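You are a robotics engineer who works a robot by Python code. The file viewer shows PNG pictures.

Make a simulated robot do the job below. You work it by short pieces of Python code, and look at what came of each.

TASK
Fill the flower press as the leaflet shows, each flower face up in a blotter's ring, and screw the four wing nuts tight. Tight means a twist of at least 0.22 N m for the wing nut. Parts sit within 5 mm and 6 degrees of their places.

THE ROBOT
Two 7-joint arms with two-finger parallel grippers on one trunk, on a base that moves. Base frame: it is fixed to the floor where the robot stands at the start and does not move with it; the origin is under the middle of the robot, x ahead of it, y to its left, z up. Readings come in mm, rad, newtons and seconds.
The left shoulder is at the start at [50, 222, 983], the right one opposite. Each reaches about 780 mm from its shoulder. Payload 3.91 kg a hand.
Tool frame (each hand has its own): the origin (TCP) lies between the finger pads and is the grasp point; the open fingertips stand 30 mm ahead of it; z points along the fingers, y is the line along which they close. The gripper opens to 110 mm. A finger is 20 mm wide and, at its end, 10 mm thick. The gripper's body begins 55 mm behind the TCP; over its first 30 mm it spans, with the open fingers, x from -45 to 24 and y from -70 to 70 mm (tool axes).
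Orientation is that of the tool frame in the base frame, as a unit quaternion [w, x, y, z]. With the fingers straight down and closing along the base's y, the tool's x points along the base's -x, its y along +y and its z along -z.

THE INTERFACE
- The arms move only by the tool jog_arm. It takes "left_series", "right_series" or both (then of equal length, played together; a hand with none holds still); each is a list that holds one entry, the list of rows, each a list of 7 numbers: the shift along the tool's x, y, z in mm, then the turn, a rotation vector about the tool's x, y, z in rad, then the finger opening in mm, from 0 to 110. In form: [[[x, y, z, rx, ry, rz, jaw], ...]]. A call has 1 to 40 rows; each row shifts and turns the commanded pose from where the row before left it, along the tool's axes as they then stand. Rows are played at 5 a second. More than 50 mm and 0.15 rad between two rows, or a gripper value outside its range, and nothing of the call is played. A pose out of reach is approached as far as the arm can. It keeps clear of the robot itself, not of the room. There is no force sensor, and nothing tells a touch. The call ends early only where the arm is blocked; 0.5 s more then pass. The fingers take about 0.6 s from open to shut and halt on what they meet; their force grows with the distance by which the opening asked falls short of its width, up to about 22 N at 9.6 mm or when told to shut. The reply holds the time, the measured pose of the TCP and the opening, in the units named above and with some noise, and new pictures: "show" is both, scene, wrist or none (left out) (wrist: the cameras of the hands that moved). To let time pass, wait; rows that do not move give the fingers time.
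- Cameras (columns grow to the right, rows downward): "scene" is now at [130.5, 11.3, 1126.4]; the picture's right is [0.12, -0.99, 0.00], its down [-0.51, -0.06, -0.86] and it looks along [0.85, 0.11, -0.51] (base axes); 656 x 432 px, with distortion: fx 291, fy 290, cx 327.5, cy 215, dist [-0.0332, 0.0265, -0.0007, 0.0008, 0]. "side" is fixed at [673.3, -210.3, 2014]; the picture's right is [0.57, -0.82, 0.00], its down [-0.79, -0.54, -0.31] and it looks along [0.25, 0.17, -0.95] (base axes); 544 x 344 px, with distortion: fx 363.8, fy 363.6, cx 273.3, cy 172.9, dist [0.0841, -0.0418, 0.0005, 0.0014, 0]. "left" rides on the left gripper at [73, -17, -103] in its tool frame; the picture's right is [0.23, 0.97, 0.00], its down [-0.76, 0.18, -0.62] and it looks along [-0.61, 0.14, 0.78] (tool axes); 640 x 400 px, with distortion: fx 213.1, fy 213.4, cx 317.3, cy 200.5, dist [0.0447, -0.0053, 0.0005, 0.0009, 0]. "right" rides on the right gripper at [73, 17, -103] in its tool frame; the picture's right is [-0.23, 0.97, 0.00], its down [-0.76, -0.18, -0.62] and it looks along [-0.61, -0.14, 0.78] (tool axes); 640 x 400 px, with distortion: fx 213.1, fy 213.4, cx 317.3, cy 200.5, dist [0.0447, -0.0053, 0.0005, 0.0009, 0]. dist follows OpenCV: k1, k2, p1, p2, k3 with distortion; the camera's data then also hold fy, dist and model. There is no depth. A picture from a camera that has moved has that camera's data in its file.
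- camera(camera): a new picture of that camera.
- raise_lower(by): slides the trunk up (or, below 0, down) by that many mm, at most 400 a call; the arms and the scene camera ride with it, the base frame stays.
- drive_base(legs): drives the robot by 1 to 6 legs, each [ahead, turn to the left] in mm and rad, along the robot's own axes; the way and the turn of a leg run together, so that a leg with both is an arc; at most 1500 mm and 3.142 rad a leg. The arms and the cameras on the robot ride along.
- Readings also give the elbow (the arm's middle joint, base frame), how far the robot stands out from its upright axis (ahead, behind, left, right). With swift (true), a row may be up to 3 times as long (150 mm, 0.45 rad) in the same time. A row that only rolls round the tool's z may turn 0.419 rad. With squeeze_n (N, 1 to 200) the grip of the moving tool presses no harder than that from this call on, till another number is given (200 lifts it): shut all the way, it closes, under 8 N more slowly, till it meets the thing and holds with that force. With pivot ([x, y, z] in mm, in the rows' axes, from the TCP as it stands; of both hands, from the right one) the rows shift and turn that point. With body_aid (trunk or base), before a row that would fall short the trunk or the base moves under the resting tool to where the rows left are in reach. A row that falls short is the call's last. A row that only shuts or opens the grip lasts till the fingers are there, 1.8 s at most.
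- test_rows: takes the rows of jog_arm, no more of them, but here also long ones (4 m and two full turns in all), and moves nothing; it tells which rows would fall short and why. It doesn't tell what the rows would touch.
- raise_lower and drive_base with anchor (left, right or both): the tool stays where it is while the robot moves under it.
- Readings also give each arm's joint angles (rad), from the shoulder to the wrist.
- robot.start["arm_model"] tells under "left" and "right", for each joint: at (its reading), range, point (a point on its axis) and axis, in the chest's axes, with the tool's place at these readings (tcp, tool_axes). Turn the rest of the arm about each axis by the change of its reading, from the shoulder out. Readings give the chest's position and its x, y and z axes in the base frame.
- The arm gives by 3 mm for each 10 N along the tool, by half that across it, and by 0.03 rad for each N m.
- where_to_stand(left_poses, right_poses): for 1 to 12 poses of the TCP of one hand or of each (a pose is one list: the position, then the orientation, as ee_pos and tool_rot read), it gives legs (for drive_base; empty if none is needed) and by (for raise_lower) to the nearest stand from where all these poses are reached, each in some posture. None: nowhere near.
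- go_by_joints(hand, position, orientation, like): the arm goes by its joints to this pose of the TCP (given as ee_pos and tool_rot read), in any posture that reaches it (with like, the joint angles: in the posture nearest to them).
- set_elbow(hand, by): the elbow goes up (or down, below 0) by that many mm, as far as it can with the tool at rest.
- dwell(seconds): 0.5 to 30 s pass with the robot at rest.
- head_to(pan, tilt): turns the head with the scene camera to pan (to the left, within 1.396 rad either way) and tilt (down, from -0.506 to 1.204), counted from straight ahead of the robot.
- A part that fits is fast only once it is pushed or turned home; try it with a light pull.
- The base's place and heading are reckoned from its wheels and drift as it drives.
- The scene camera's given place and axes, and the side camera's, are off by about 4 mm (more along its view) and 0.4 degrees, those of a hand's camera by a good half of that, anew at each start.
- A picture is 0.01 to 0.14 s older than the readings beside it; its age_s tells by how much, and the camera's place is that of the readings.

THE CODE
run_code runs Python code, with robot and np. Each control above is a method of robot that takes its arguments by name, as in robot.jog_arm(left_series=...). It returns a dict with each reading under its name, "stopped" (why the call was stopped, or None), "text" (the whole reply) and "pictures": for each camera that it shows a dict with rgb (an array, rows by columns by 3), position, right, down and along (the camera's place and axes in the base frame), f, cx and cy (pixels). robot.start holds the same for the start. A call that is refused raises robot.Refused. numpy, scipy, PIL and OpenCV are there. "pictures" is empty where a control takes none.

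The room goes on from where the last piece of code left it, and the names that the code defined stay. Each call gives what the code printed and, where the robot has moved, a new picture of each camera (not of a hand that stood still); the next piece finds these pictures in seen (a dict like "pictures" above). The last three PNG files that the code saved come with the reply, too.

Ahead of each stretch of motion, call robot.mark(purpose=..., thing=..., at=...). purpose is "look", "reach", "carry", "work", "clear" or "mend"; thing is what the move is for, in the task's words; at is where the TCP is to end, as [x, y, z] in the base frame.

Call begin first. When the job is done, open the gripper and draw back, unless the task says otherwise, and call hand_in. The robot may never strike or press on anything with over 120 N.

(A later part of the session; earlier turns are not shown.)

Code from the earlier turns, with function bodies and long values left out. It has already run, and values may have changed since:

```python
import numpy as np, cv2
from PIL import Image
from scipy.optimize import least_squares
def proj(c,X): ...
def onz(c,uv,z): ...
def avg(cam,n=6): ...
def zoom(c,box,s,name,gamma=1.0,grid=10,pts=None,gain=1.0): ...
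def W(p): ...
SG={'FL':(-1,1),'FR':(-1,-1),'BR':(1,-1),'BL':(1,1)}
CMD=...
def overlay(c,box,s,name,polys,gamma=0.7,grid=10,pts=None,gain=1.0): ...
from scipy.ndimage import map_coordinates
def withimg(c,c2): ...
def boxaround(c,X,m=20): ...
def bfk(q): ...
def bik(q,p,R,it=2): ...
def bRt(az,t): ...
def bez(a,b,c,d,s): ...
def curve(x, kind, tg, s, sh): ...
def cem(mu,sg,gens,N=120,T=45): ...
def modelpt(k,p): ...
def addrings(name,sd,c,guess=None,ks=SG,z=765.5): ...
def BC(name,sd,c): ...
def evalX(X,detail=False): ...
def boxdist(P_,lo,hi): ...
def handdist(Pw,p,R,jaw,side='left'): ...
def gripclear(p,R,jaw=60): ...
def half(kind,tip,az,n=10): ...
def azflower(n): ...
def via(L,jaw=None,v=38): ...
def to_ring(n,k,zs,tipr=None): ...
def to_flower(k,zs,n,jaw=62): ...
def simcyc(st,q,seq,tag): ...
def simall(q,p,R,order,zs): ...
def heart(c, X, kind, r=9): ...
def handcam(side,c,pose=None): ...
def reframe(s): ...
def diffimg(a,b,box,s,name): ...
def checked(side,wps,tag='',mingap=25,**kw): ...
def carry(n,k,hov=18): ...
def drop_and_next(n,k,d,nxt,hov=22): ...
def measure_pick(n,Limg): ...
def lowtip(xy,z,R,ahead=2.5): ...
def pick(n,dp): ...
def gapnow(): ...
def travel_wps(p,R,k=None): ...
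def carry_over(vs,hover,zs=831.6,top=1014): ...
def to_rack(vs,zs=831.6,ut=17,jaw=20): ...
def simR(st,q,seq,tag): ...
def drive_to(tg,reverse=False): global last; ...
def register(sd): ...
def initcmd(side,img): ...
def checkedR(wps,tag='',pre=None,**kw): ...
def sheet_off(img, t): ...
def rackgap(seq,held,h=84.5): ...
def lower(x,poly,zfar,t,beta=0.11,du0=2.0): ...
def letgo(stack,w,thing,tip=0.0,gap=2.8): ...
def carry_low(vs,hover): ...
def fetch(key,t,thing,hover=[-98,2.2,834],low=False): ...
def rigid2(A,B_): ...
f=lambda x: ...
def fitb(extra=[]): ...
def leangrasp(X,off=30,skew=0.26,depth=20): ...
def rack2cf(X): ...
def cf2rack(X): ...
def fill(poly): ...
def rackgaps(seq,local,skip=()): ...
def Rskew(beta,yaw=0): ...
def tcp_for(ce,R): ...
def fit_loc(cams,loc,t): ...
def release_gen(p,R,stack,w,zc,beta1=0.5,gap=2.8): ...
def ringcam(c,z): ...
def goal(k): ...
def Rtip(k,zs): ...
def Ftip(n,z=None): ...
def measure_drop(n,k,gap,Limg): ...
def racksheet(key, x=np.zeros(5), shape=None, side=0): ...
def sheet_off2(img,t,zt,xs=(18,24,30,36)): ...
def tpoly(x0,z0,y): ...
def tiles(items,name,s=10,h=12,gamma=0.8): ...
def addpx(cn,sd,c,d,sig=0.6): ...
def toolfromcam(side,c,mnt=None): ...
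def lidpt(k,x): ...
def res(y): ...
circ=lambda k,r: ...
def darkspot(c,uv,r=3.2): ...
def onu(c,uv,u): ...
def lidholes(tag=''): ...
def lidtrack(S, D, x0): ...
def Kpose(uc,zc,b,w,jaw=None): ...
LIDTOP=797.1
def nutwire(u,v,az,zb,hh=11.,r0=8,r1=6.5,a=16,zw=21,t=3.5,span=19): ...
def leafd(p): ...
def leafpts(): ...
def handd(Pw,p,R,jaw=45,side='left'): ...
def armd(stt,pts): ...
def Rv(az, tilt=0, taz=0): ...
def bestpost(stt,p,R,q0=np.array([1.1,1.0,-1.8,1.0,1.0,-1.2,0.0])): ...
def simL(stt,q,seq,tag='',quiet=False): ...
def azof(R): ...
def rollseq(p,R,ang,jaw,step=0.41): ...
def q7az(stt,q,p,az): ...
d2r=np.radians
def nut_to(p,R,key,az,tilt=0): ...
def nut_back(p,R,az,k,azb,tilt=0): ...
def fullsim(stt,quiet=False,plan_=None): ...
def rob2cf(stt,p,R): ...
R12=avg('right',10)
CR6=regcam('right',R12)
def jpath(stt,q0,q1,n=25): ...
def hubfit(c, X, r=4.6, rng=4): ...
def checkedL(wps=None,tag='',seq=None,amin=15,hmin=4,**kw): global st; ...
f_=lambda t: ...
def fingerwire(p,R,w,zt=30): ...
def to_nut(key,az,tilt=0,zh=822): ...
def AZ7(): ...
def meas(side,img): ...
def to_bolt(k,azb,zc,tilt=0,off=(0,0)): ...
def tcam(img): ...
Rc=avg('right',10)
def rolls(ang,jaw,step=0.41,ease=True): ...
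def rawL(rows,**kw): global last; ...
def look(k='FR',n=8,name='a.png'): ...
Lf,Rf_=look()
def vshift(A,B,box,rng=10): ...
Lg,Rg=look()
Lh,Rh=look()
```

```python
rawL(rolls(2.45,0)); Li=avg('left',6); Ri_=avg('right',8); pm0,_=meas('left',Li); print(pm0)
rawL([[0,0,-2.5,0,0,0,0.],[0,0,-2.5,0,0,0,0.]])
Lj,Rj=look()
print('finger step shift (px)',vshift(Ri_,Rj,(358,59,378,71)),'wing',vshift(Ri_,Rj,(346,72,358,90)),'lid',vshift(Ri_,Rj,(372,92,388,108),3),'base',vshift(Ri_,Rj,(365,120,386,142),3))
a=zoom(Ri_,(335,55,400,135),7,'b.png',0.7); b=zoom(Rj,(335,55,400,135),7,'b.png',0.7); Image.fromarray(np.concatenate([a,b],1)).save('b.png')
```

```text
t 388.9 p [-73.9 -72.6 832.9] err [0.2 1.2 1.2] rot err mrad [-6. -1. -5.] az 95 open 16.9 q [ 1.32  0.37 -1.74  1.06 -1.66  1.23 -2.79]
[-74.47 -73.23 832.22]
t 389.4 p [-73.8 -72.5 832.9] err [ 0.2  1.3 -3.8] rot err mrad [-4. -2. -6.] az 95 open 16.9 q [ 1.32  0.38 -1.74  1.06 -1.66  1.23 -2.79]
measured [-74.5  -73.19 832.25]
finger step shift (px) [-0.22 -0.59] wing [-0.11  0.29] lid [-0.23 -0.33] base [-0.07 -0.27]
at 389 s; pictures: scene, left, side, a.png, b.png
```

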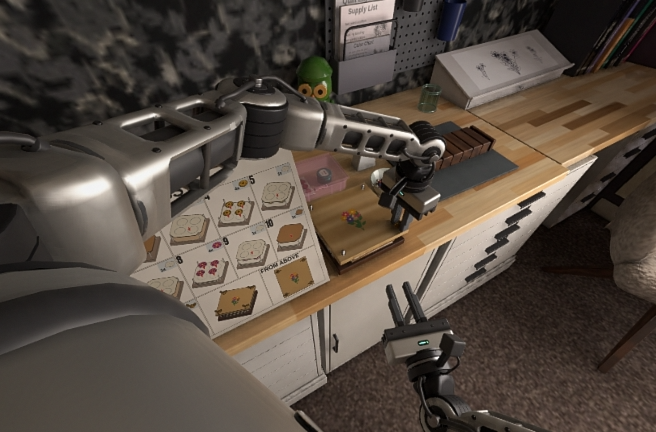

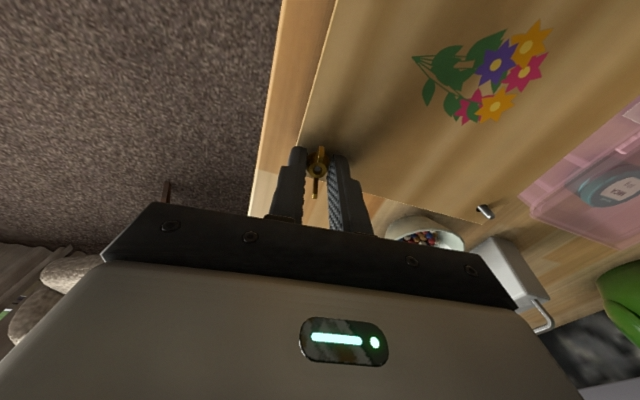

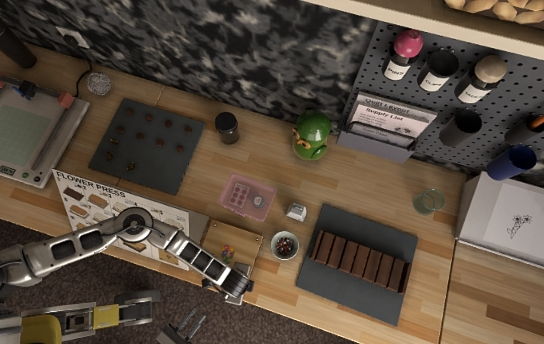

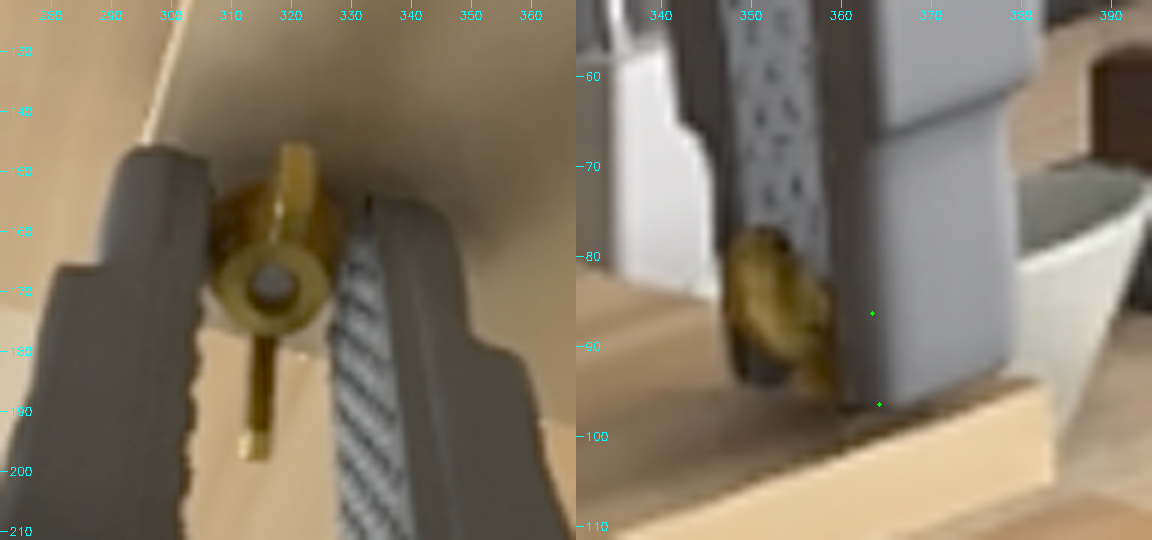

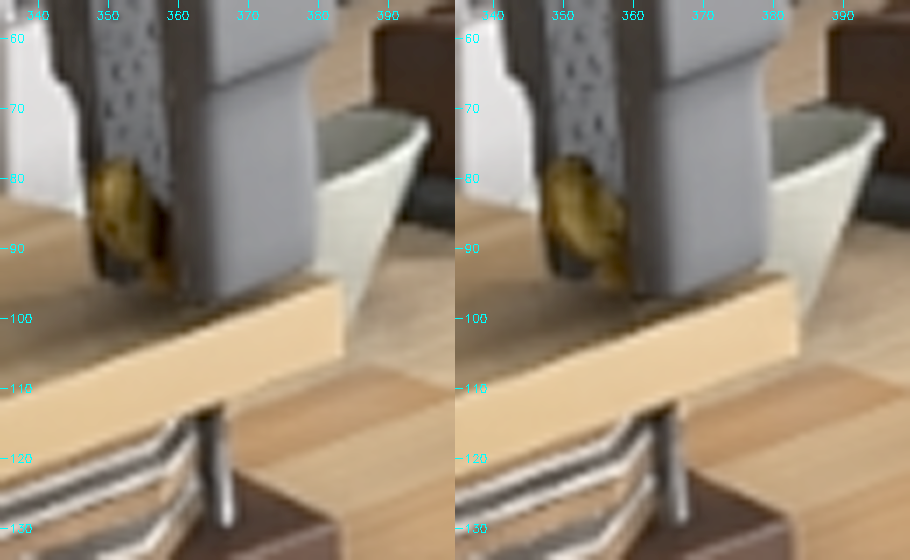

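```python
def jrow(j): return [[0.,0.,0.,0.,0.,0.,float(j)]]
def wingang(L,r=(11.5,17.)):
    # wing direction in the tool frame (rad, + = ahead of the fingers) from the far wing's outline in the hand camera
    tc=tcam(L); im=L['rgb'].astype(float); yel=(im[...,0]-im[...,2])/(im[...,0]+im[...,2]+15)
    an=np.arange(-1.0,1.0,0.01); sc=[]
    for a in an:
        e=np.array([-np.cos(a),-np.sin(a),0]); X=np.array([NH+e*rr-[0,0,zz] for rr,zz in ((9,3.5),(11,6.5),(13,9.5),(15,10),(17,9))]); uv=proj(tc,X)
        sc.append(map_coordinates(yel,[uv[:,1],uv[:,0]],order=1).mean())
    sc=np.convolve(sc,np.ones(19)/19,'same'); return round(float(an[np.argmax(sc)]),2)
NH=np.array([0.2,-0.2,21.3])
TURN={'FR':5.59}
rawL(jrow(46)+[[0,0,2.9,0,0,0,46.]]+rolls(-np.pi,46),squeeze_n=8)
Lk,Rk=look(name='a.png'); print(wingang(Lk),wingang(Lj),wingang(Lh))
rawL(jrow(0)+rolls(np.pi,0)); TURN['FR']+=np.pi
Ll,Rl_2=look(name='b.png'); print(wingang(Ll))
```

```text
t 392.3 p [-75.3 -72.9 830.9] err [-1.2  0.9 -2.9] rot err mrad [ 6.  1. -5.] az -85 open 45.9 q [ 1.29  0.38 -1.68  1.06 -1.71  1.26  0.35]
measured [-75.55 -73.41 829.15]
-0.04 -0.11 -0.34
t 396.8 p [-74.  -72.1 831.5] err [ 0.   1.7 -2.3] rot err mrad [-3.  2.  5.] az 94 open 16.4 q [ 1.32  0.37 -1.74  1.06 -1.65  1.23 -2.8 ]
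measured [-74.96 -71.77 830.31]
-0.38
at 397 s; pictures: scene, side, a.png, b.png
```

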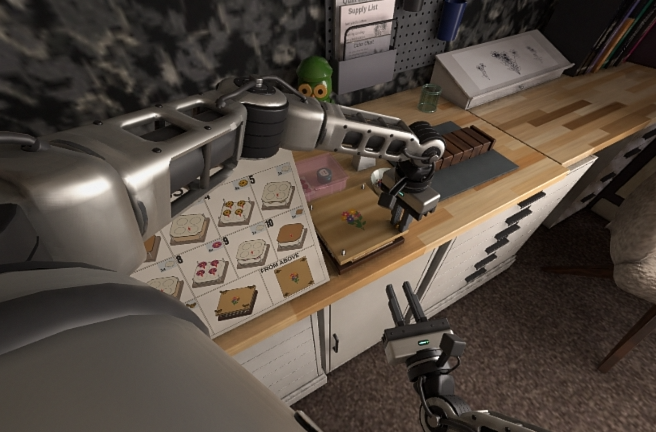

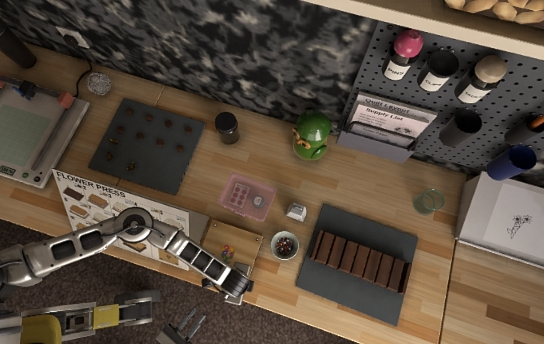

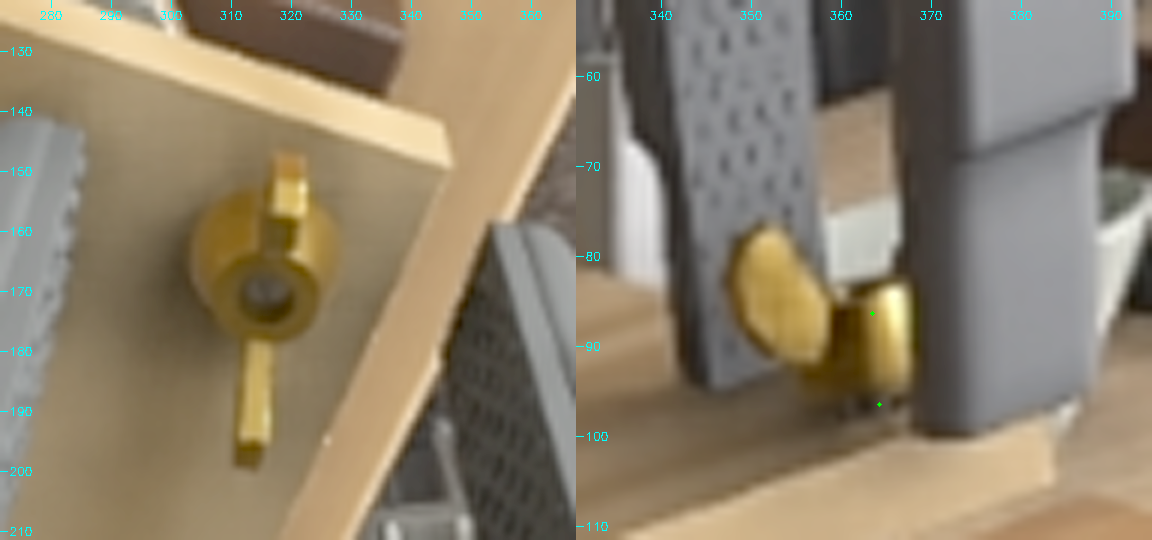

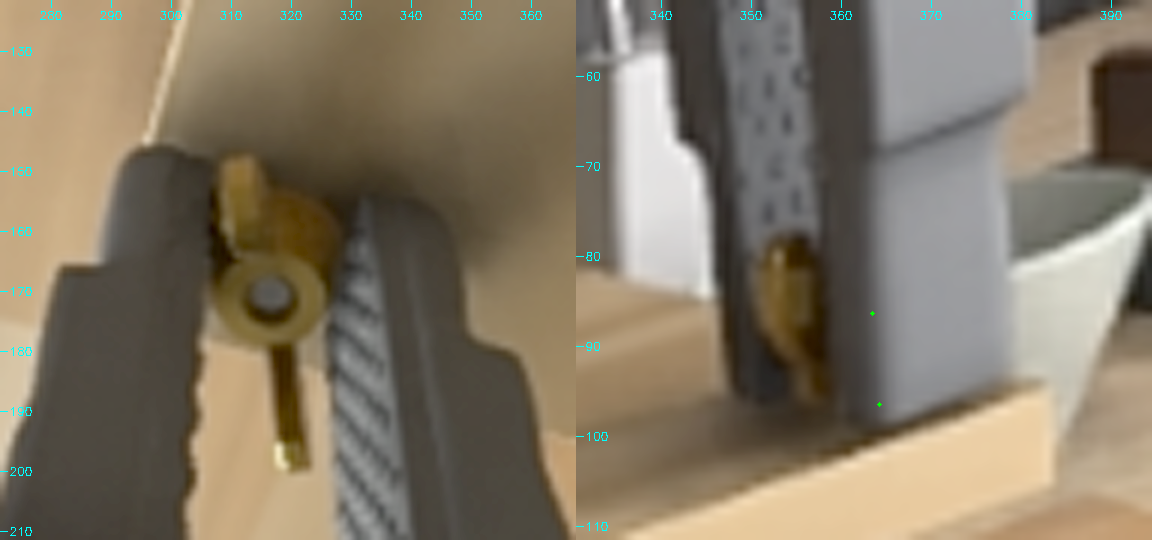

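```python
for nm,B in (('Rg',Rg),('Rj',Rj),('Rk',Rk),('Rl',Rl_2)):
    print(nm,'FL corner',vshift(R12,B,(226,140,252,192),3),'FL bolt',vshift(R12,B,(230,124,248,143),3),'BL bolt',vshift(R12,B,(230,100,243,113),3),'FR base',vshift(R12,B,(360,118,388,145),3),'leaflet',vshift(R12,B,(120,150,215,210),3),'rack',vshift(R12,B,(420,30,540,80),3))
cr=withimg(CR6,Rk)
a=overlay(cr,(340,68,385,108),12,'a.png',nutwire(-74,-74,d2r(95),799.0,r0=8.7,a=14.8,zw=21.3),gamma=0.7)
b=zoom(Rk,(340,68,385,108),12,'a.png',0.7); Image.fromarray(np.concatenate([a,b],1)).save('a.png')
```

```text
Rg FL corner [0.22 0.18] FL bolt [0.11 0.24] BL bolt [0.22 0.16] FR base [0.06 0.33] leaflet [ 0.44 -0.  ] rack [-0.08  0.36]
Rj FL corner [-0.29 -0.02] FL bolt [-0.22  0.08] BL bolt [-0.19 -0.13] FR base [-0.18 -0.06] leaflet [-0.25 -0.04] rack [-0.05 -0.19]
Rk FL corner [-0.34  0.1 ] FL bolt [-0.51  0.27] BL bolt [-0.   -0.07] FR base [-0.25  0.12] leaflet [-0.1  -0.01] rack [-0.07 -0.05]
Rl FL corner [-0.24  0.07] FL bolt [-0.38  0.14] BL bolt [ 0.05 -0.14] FR base [-0.11  0.21] leaflet [-0.01 -0.02] rack [ 0.08 -0.07]
at 397 s; pictures: a.png
```

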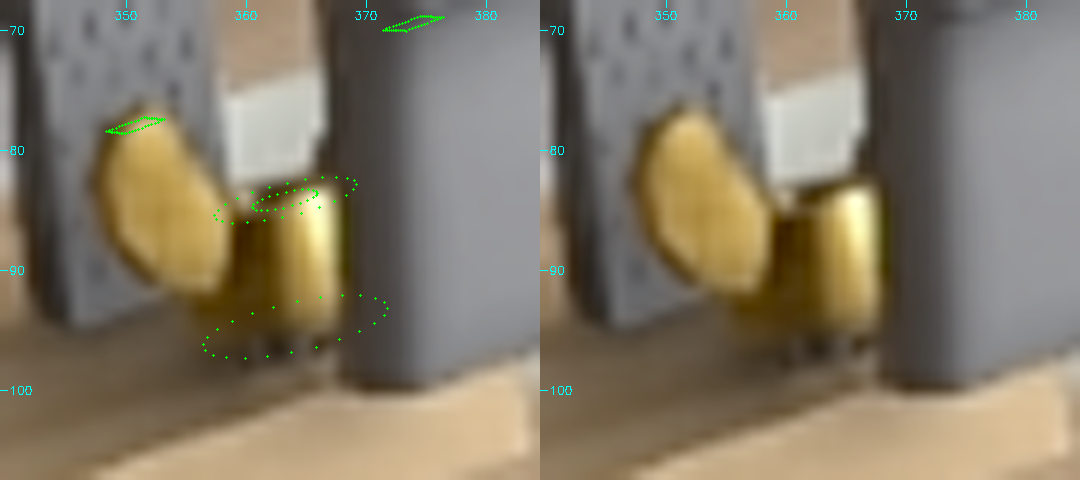

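```python
TURN['FR']-=0.33
rawL(jrow(46)+rolls(-(np.pi+0.33),46)+jrow(12.5)+rolls(np.pi+0.33,12.5),squeeze_n=200); TURN['FR']+=np.pi+0.33
Lm,Rm_=look(name='a.png'); print(wingang(Lm),'turns',TURN['FR']/2/np.pi)
print('wing shift vs 0.89 turn',vshift(Rj,Rm_,(346,74,358,92)),vshift(Rk,Rm_,(346,74,357,92)))
```

```text
t 402.9 p [-74.  -72.6 831.5] err [ 0.1  1.2 -2.3] rot err mrad [0. 0. 1.] az 95 open 16.3 q [ 1.31  0.37 -1.74  1.06 -1.66  1.23 -2.8 ]
measured [-75.37 -71.22 830.19]
-0.38 turns 1.889676131883695
wing shift vs 0.89 turn [0.01 0.45] [  0.28 -10.97]
at 403 s; pictures: scene, side, a.png
```

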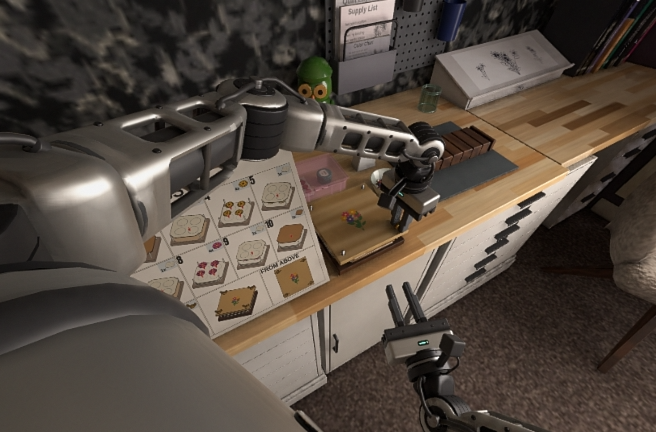

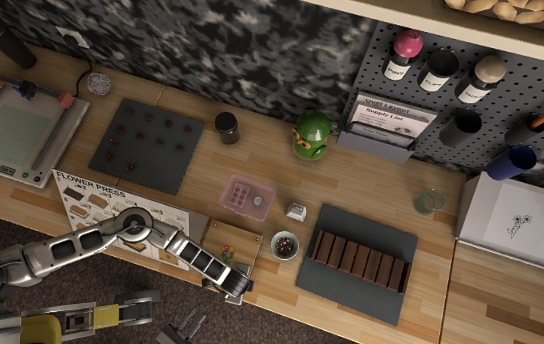

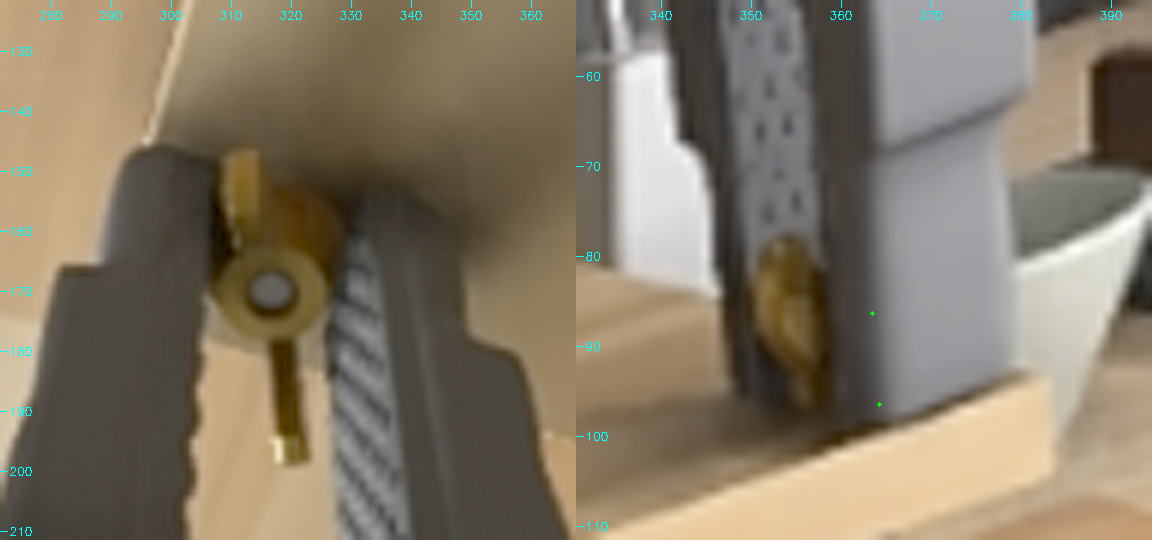

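```python
print('wing',vshift(Rl_2,Rm_,(349,75,358,96),3),'finger',vshift(Rl_2,Rm_,(360,60,382,72),3),'lid',vshift(Rl_2,Rm_,(372,97,388,108),3),'lid front',vshift(Rl_2,Rm_,(335,105,365,122),3))
print('left cam nut',vshift(Ll,Lm,(308,163,326,200),3),'motif',vshift(Ll,Lm,(430,30,540,120),3))
ims=[zoom(c_,(335,68,392,135),6,'a.png',0.8) for c_ in (R12,Rl_2,Rm_)]; Image.fromarray(np.concatenate(ims,1)).save('a.png')
```

```text
wing [0.22 0.65] finger [ 0.07 -0.1 ] lid [-0.   -1.17] lid front [ 0.09 -1.02]
left cam nut [-0.04 -0.63] motif [ 2.05 -0.21]
at 403 s; pictures: a.png
```

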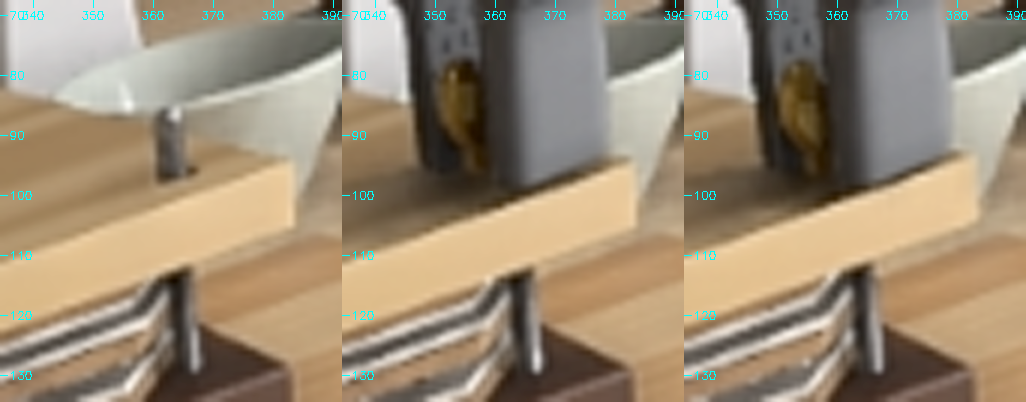

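```python
for nm,bx in dict(lidFL=(224,143,246,160),lidmid=(280,118,320,140),motif=(270,97,308,114),lidback=(240,88,300,108),baseFL=(242,170,262,192),baseFR=(366,122,388,145),sheetsR=(345,118,364,135),sheetsL=(262,148,280,166),FLbolt=(232,125,247,140),BRbolt=(317,73,326,85)).items(): print(nm,vshift(R12,Rl_2,bx,3),vshift(R12,Rm_,bx,3))
pm,Rm=meas('left',Lm); overlay(withimg(CR6,Rm_),(335,68,392,120),14,'a.png',fingerwire(pm,Rm,16.3)+[[[90*a-0.6,90*b+0.3,LIDTOP] for a,b in SG.values()]],gamma=0.7)
a=zoom(R12,(215,70,395,200),3,'b.png',0.8); b=zoom(Rm_,(215,70,395,200),3,'b.png',0.8); Image.fromarray(np.concatenate([a,b],1)).save('b.png')
```

```text
lidFL [-0.45  0.09] [-0.97 -0.42]
lidmid [-0.04  0.06] [ 0.55 -0.9 ]
motif [-0.01 -0.15] [-0.17 -0.65]
lidback [-0.06 -0.15] [-0.33 -0.25]
baseFL [-0.51  0.03] [-0.56  0.02]
baseFR [-0.11  0.23] [-0.2   0.18]
sheetsR [0.08 0.03] [ 0.  -0.5]
sheetsL [-0.28  0.06] [-1.01 -0.11]
FLbolt [-0.4   0.07] [-0.76 -0.09]
BRbolt [ 0.07 -0.18] [ 0.05 -0.27]
at 403 s; pictures: a.png, b.png
```

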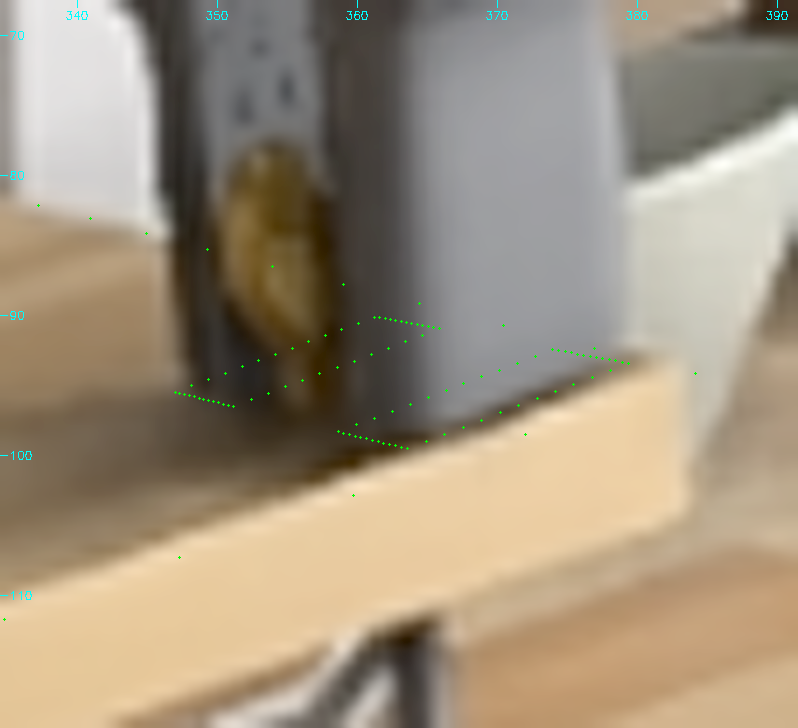

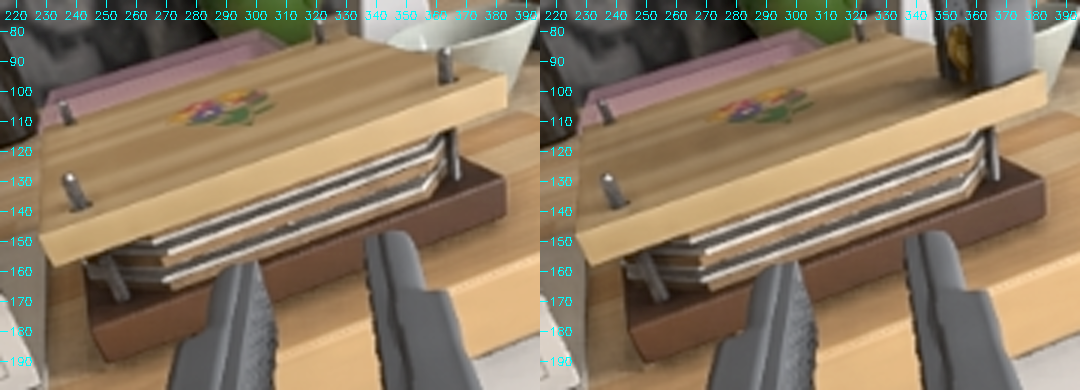

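```python
rawL(jrow(46)+[[0,0,-4,0,0,0,46.],[0,0,-3.5,0,0,0,46.]]+rolls(-(1.5*np.pi+0.35),46)+jrow(34)+jrow(34))
Ln_,Rn_=look(name='a.png')
```

```text
t 408.2 p [-76.  -72.9 840. ] err [-2.   0.9 -1.3] rot err mrad [-3.  3.  0.] az 25 open 36.7 q [ 1.28  0.39 -1.63  1.08 -1.74  1.29  2.27]
measured [-75.69 -72.35 839.33]
at 408 s; pictures: scene, left, side, a.png
```

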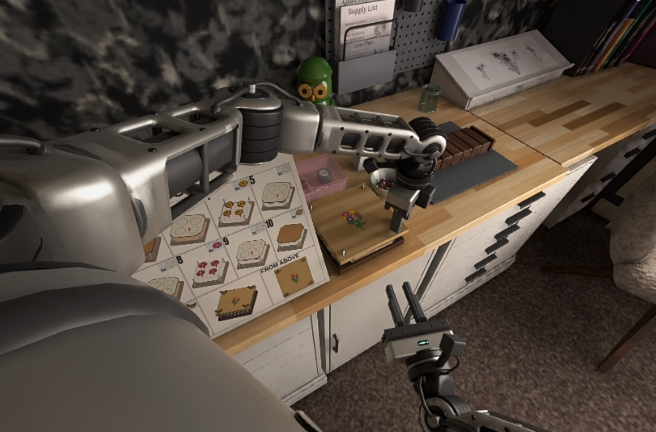

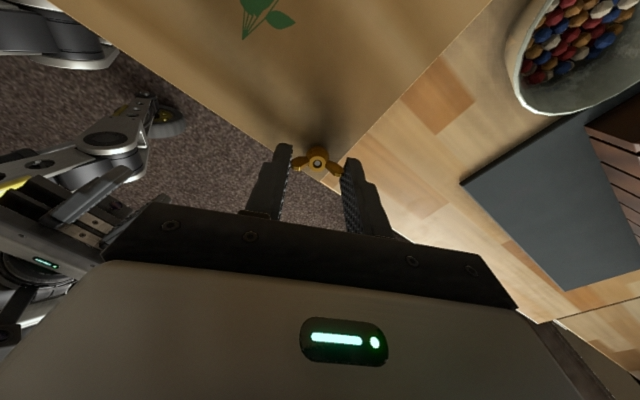

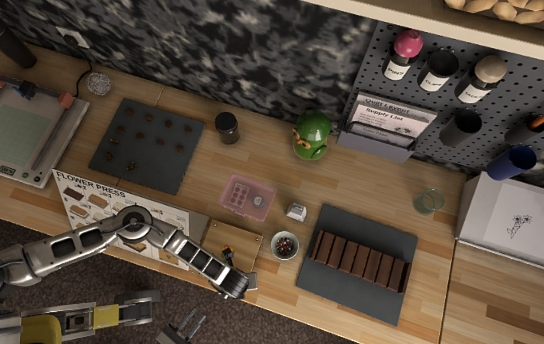

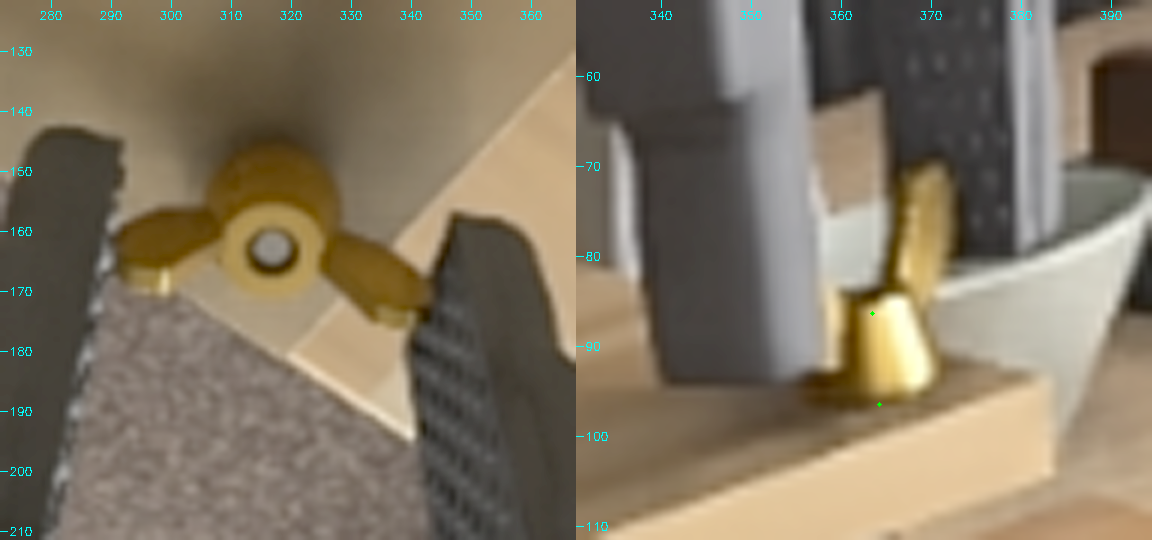

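```python
TURN['FR']-=0.35
rawL(rolls(5.06,34)); TURN['FR']+=5.06
Lo,Ro=look(name='a.png'); print('turns',TURN['FR']/2/np.pi)
def pressmove(B,A=None):
    A=R12 if A is None else A
    print({nm:vshift(A,B,bx,3).tolist() for nm,bx in dict(lidFL=(224,143,246,160),motif=(270,97,308,114),baseFL=(242,170,262,192),baseFR=(366,122,388,145),BRbolt=(317,73,326,85),leaflet=(120,150,215,210)).items()})
pressmove(Ro)
```

```text
t 411.4 p [-75.2 -73.1 839.3] err [-1.2  0.7 -2. ] rot err mrad [-4.  1.  3.] az 95 open 36.7 q [ 1.33  0.38 -1.74  1.07 -1.65  1.24 -2.79]
measured [-74.98 -72.45 838.18]
turns 2.639295913846522
{'lidFL': [-0.8, -0.46], 'motif': [-0.07, -0.69], 'baseFL': [-0.51, 0.06], 'baseFR': [-0.12, 0.16], 'BRbolt': [0.04, -0.16], 'leaflet': [-0.03, -0.01]}
at 411 s; pictures: scene, left, side, a.png
```

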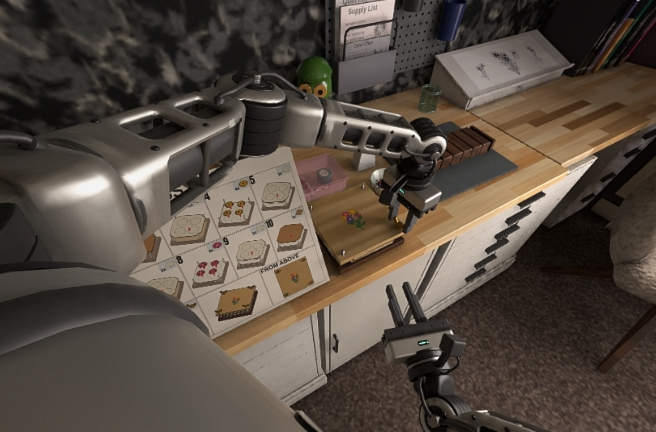

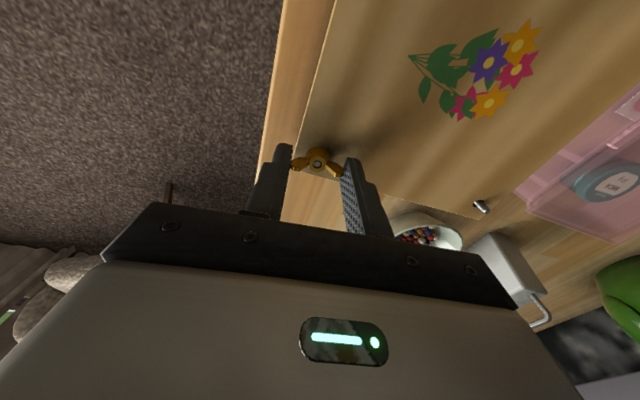

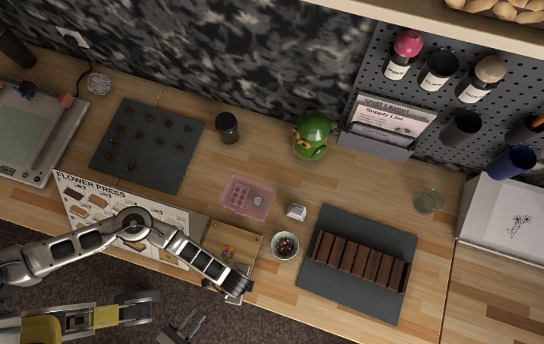

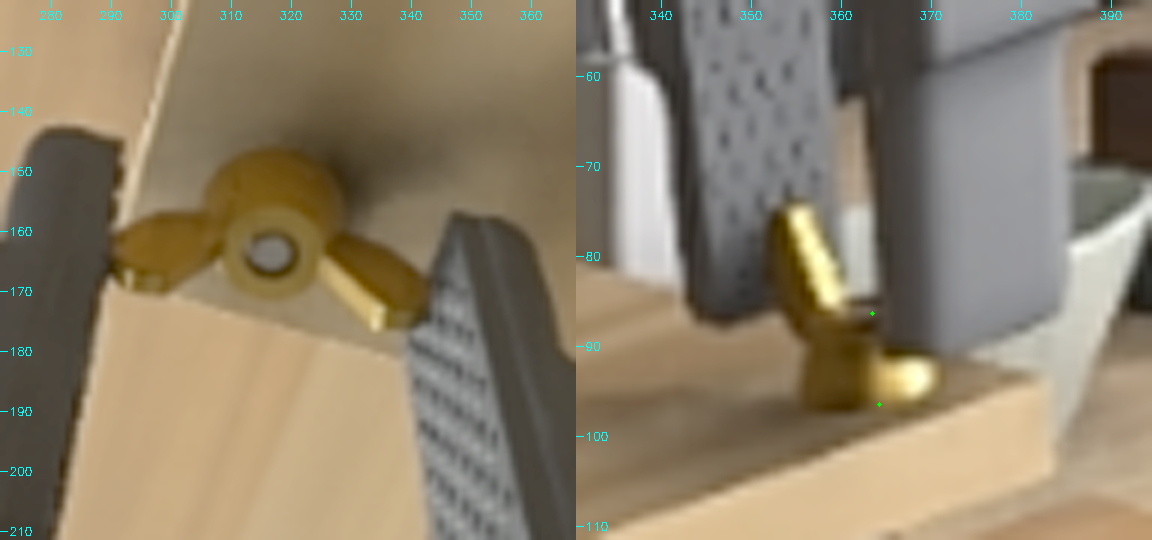

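```python
def spanang(L,zt=None,hub=None):
    # wing direction (rad, 0 = along the tool's y; + = ahead) by matching the wings' outline to the yellow pixels
    tc=tcam(L); im=L['rgb'].astype(float); yel=(im[...,0]-im[...,2])/(im[...,0]+im[...,2]+15); zt=30.0 if zt is None else zt
    H=onz(tc,np.array([hub if hub is not None else (316.8,163.0)]),zt); prof=[(9,-4),(11,-1),(12,3),(14,2),(14,6),(16,5),(16,8),(13,8),(10,1)]
    an=np.arange(-1.57,1.57,0.01); sc=[]
    for a in an:
        e=np.array([-np.sin(a),np.cos(a),0]); X=np.array([H+s_*e*rr-[0,0,zz] for rr,zz in prof for s_ in (1,-1)]); uv=proj(tc,X)
        sc.append(map_coordinates(yel,[uv[:,1],uv[:,0]],order=1).mean())
    sc=np.convolve(np.r_[sc[-15:],sc,sc[:15]],np.hanning(31),'same')[15:-15]; return round(float(an[np.argmax(sc)]),2)
print(spanang(Ln_),spanang(Lo))
rawL(jrow(45)+rolls(-np.pi,45)+jrow(34)+rolls(np.pi,34)); TURN['FR']+=np.pi
Lp,Rp=look(name='a.png'); print('turns',TURN['FR']/2/np.pi,spanang(Lp)); pressmove(Rp); print('nut',vshift(Ro,Rp,(351,72,364,98),3))
```

```text
-0.06 -0.07
t 417.2 p [-73.3 -73.3 839.4] err [ 0.7  0.5 -1.9] rot err mrad [-2.  1.  5.] az 94 open 36.6 q [ 1.33  0.38 -1.74  1.07 -1.66  1.24 -2.79]
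measured [-74.62 -72.44 837.78]
turns 3.139295913846522 -0.06
{'lidFL': [-0.21, -0.65], 'motif': [-0.0, -0.79], 'baseFL': [-0.07, -0.14], 'baseFR': [-0.02, -0.14], 'BRbolt': [-0.03, -0.4], 'leaflet': [-0.25, 0.01]}
nut [ 0.15 -0.03]
at 417 s; pictures: scene, side, a.png
```

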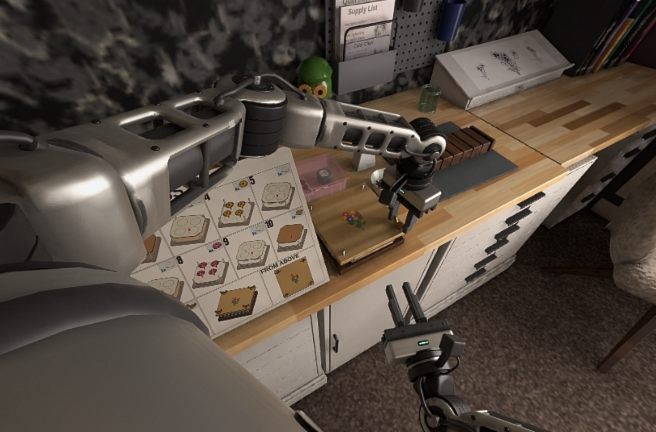

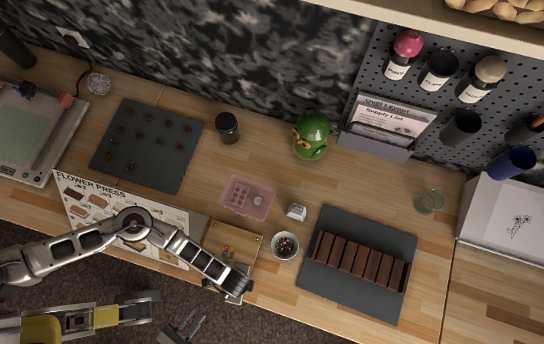

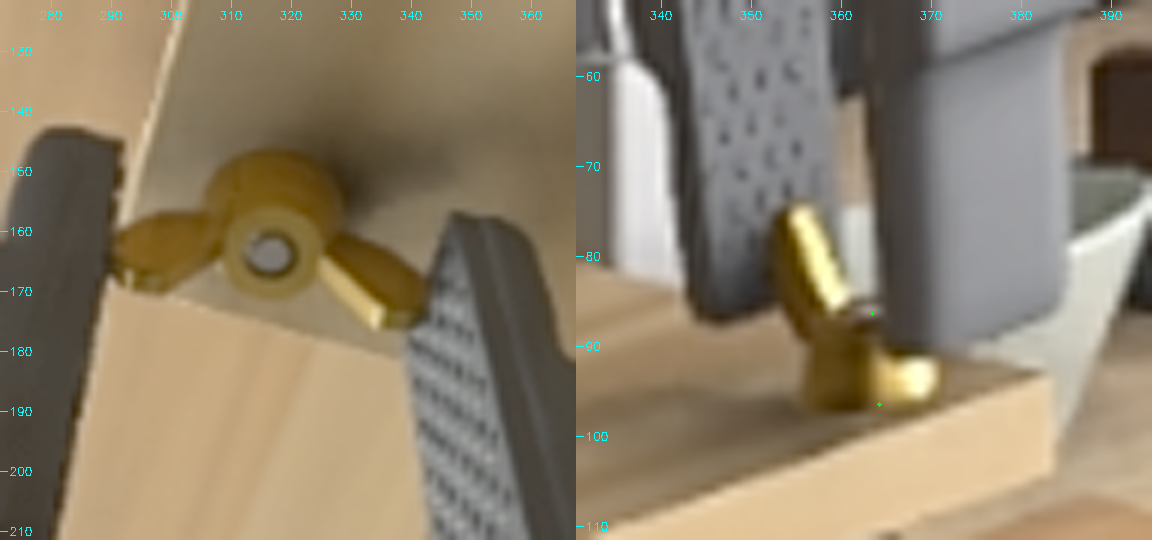

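```python
rawL(jrow(45)+rolls(-np.pi,45)+jrow(34)+rolls(np.pi,34)); TURN['FR']+=np.pi
Lq,Rq=look(name='a.png'); print('turns',TURN['FR']/2/np.pi,spanang(Lq)); pressmove(Rq); print('nut',vshift(Rp,Rq,(351,72,364,98),3))
```

```text
t 422.5 p [-76.9 -72.5 841.1] err [-2.9  1.3 -0.2] rot err mrad [-2. -6.  3.] az 95 open 36.6 q [ 1.34  0.39 -1.74  1.09 -1.65  1.24 -2.78]
measured [-77.2  -72.21 839.94]
turns 3.639295913846522 -0.09
{'lidFL': [-1.51, -0.41], 'motif': [-0.03, -0.7], 'baseFL': [0.06, 0.01], 'baseFR': [-0.1, 0.44], 'BRbolt': [0.45, -0.49], 'leaflet': [-0.23, -0.01]}
nut [-0.18  0.91]
at 422 s; pictures: scene, side, a.png
```

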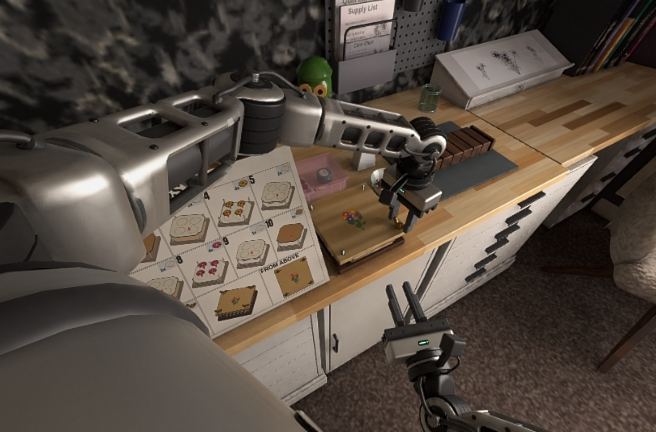

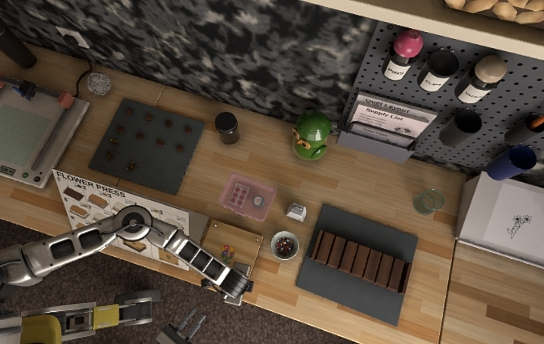

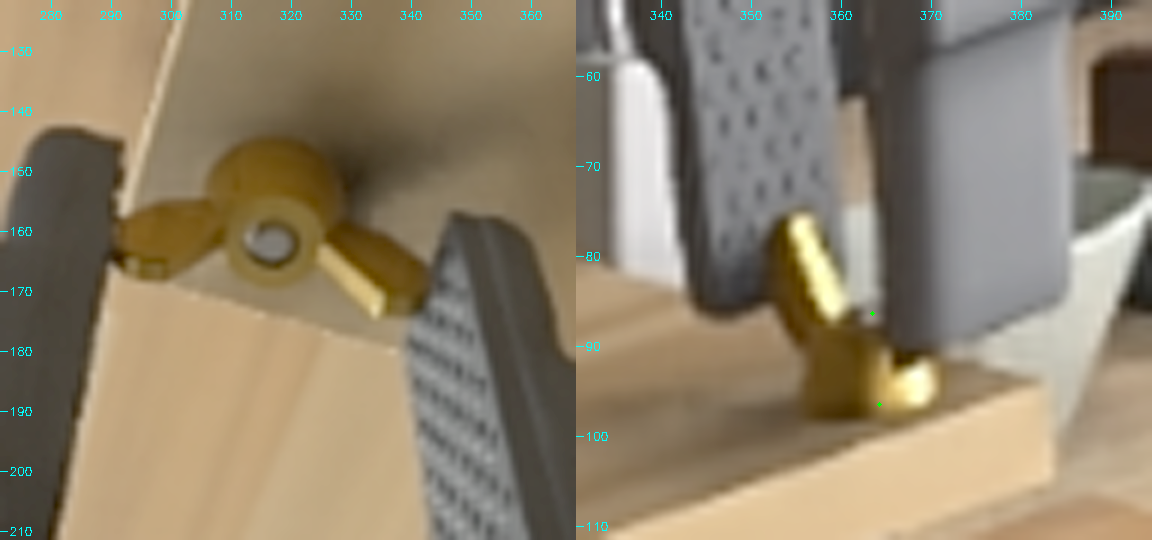

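```python
rawL(jrow(45)+rolls(-np.pi,45)+jrow(34)+rolls(np.pi,34,step=0.36)); TURN['FR']+=np.pi
Lr,Rr_=look(name='a.png'); print('turns',TURN['FR']/2/np.pi,spanang(Lr,hub=(316.8,161.5))); pressmove(Rr_); print('nut',vshift(Rq,Rr_,(354,88,364,99),3))
```

```text
t 428.4 p [-76.4 -72.4 840.9] err [-2.3  1.4 -0.4] rot err mrad [1. 2. 3.] az 95 open 36.6 q [ 1.33  0.38 -1.73  1.07 -1.65  1.24 -2.79]
measured [-75.98 -72.52 839.29]
turns 4.139295913846522 -0.07
{'lidFL': [-0.93, -1.41], 'motif': [0.02, -1.56], 'baseFL': [-0.3, -0.11], 'baseFR': [0.08, 0.34], 'BRbolt': [0.33, -0.5], 'leaflet': [0.06, -0.01]}
nut [0.21 0.4 ]
at 431 s; pictures: scene, side, a.png
```

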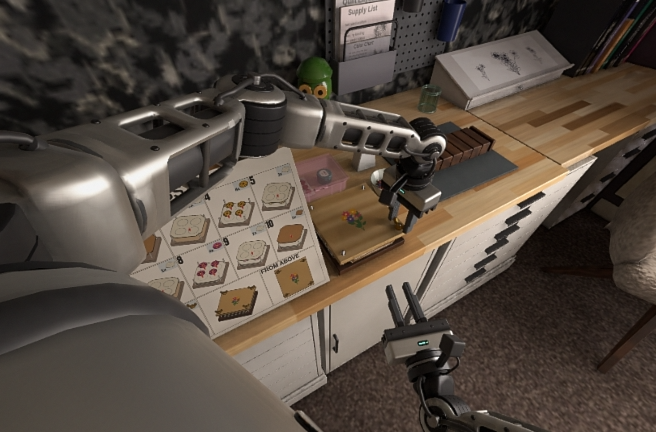

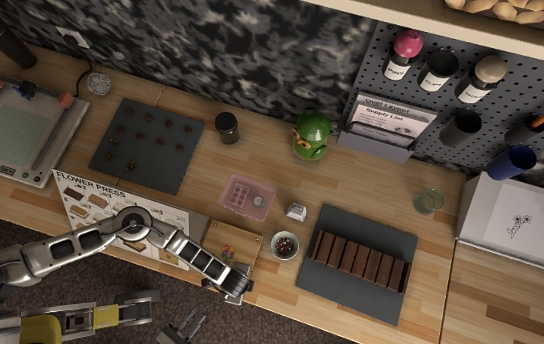

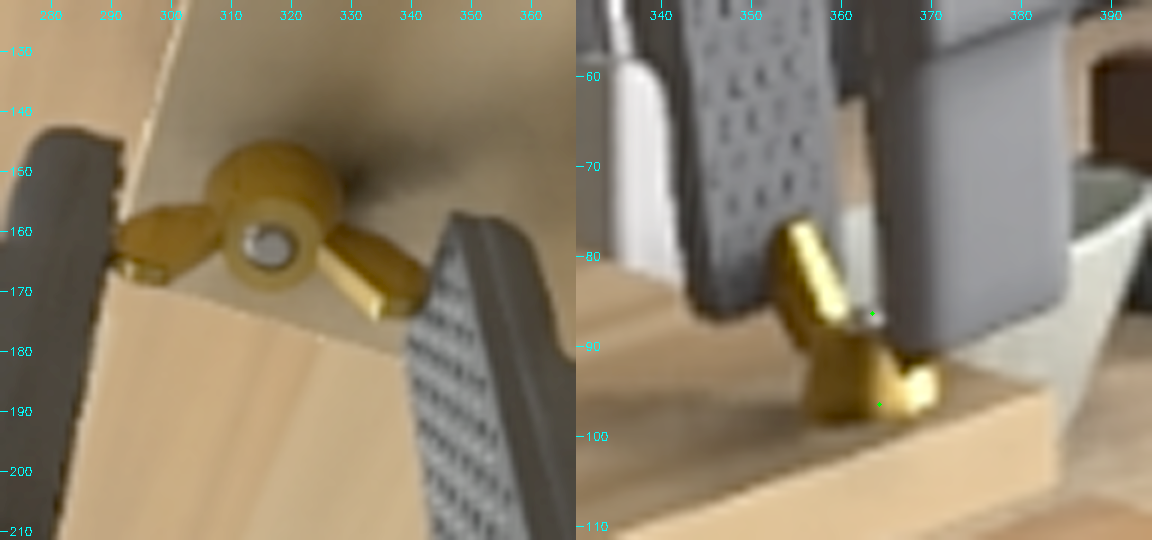

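```python
Rs_=avg('right',10); lidp=[[[90*a-0.6,90*b+0.3,LIDTOP] for a,b in SG.values()]]
a=overlay(withimg(CR6,Rq),(215,70,395,200),5.5,'a.png',lidp,gamma=0.8); b=overlay(withimg(CR6,Rs_),(215,70,395,200),5.5,'b.png',lidp,gamma=0.8)
pressmove(Rs_)
```

```text
{'lidFL': [-0.93, -1.41], 'motif': [0.02, -1.56], 'baseFL': [-0.3, -0.12], 'baseFR': [0.08, 0.34], 'BRbolt': [0.33, -0.5], 'leaflet': [0.06, -0.01]}
at 431 s; pictures: a.png, b.png
```

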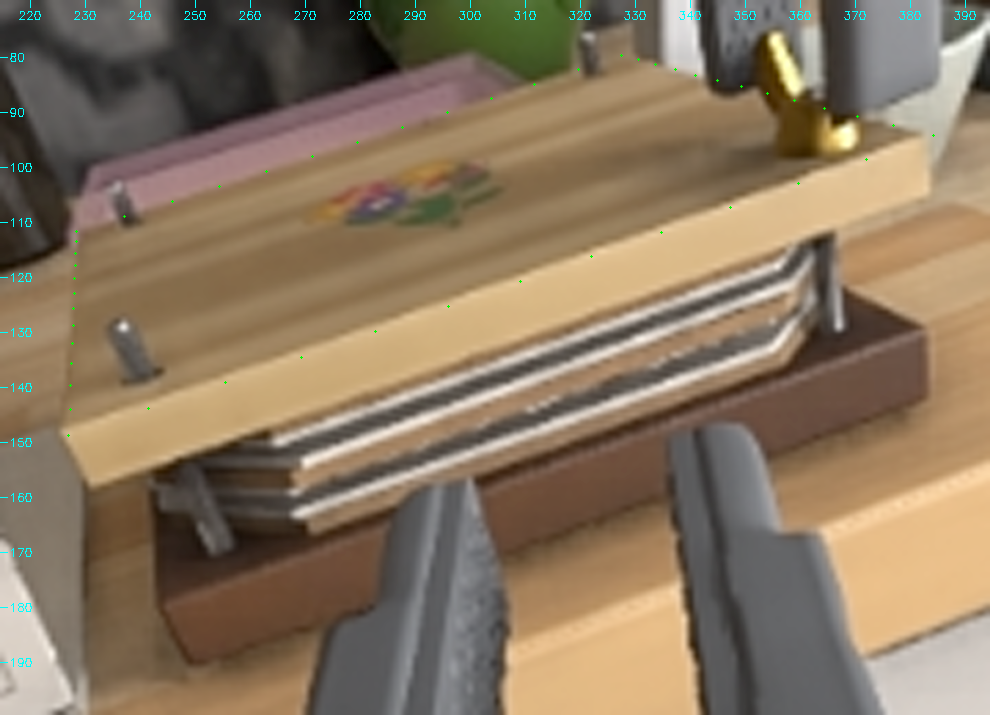

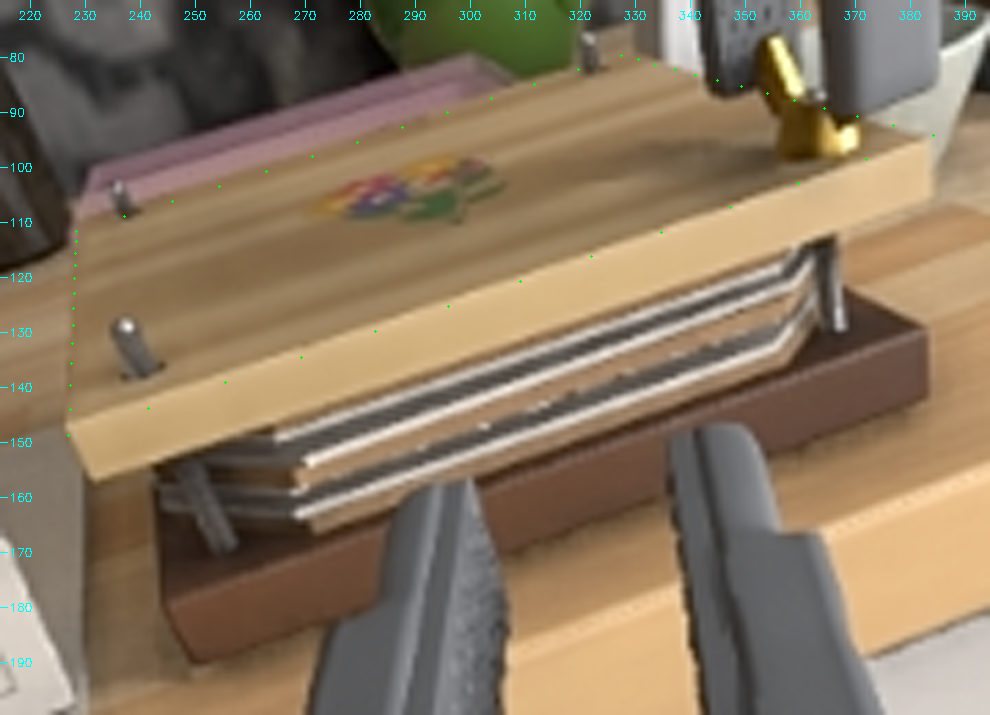

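```python
robot.mark(purpose='mend',thing='front right wing nut (ease it so the lid lies level)',at=[float(v) for v in W(CMD['left'][0])])
rawL(rolls(-3.9,34,step=0.36)); TURN['FR']-=3.9
Lt,Rt_=look(name='a.png'); print('turns',TURN['FR']/2/np.pi,spanang(Lt,hub=(316.8,161.5))); pressmove(Rt_)
overlay(withimg(CR6,Rt_),(215,70,395,200),5.5,'b.png',lidp,gamma=0.8);
```

```text
t 433.6 p [-76.6 -72.5 841.1] err [-2.6  1.4 -0.2] rot err mrad [2. 1. 2.] az -42 open 36.7 q [ 1.29  0.39 -1.66  1.08 -1.72  1.29  1.11]
measured [-76.88 -72.24 839.58]
turns 3.5185916357881304 -0.07
{'lidFL': [-0.85, -0.84], 'motif': [0.55, -0.69], 'baseFL': [0.04, -0.14], 'baseFR': [0.14, 0.38], 'BRbolt': [0.52, -0.2], 'leaflet': [0.24, 0.0]}
at 434 s; pictures: scene, left, side, a.png, b.png
```

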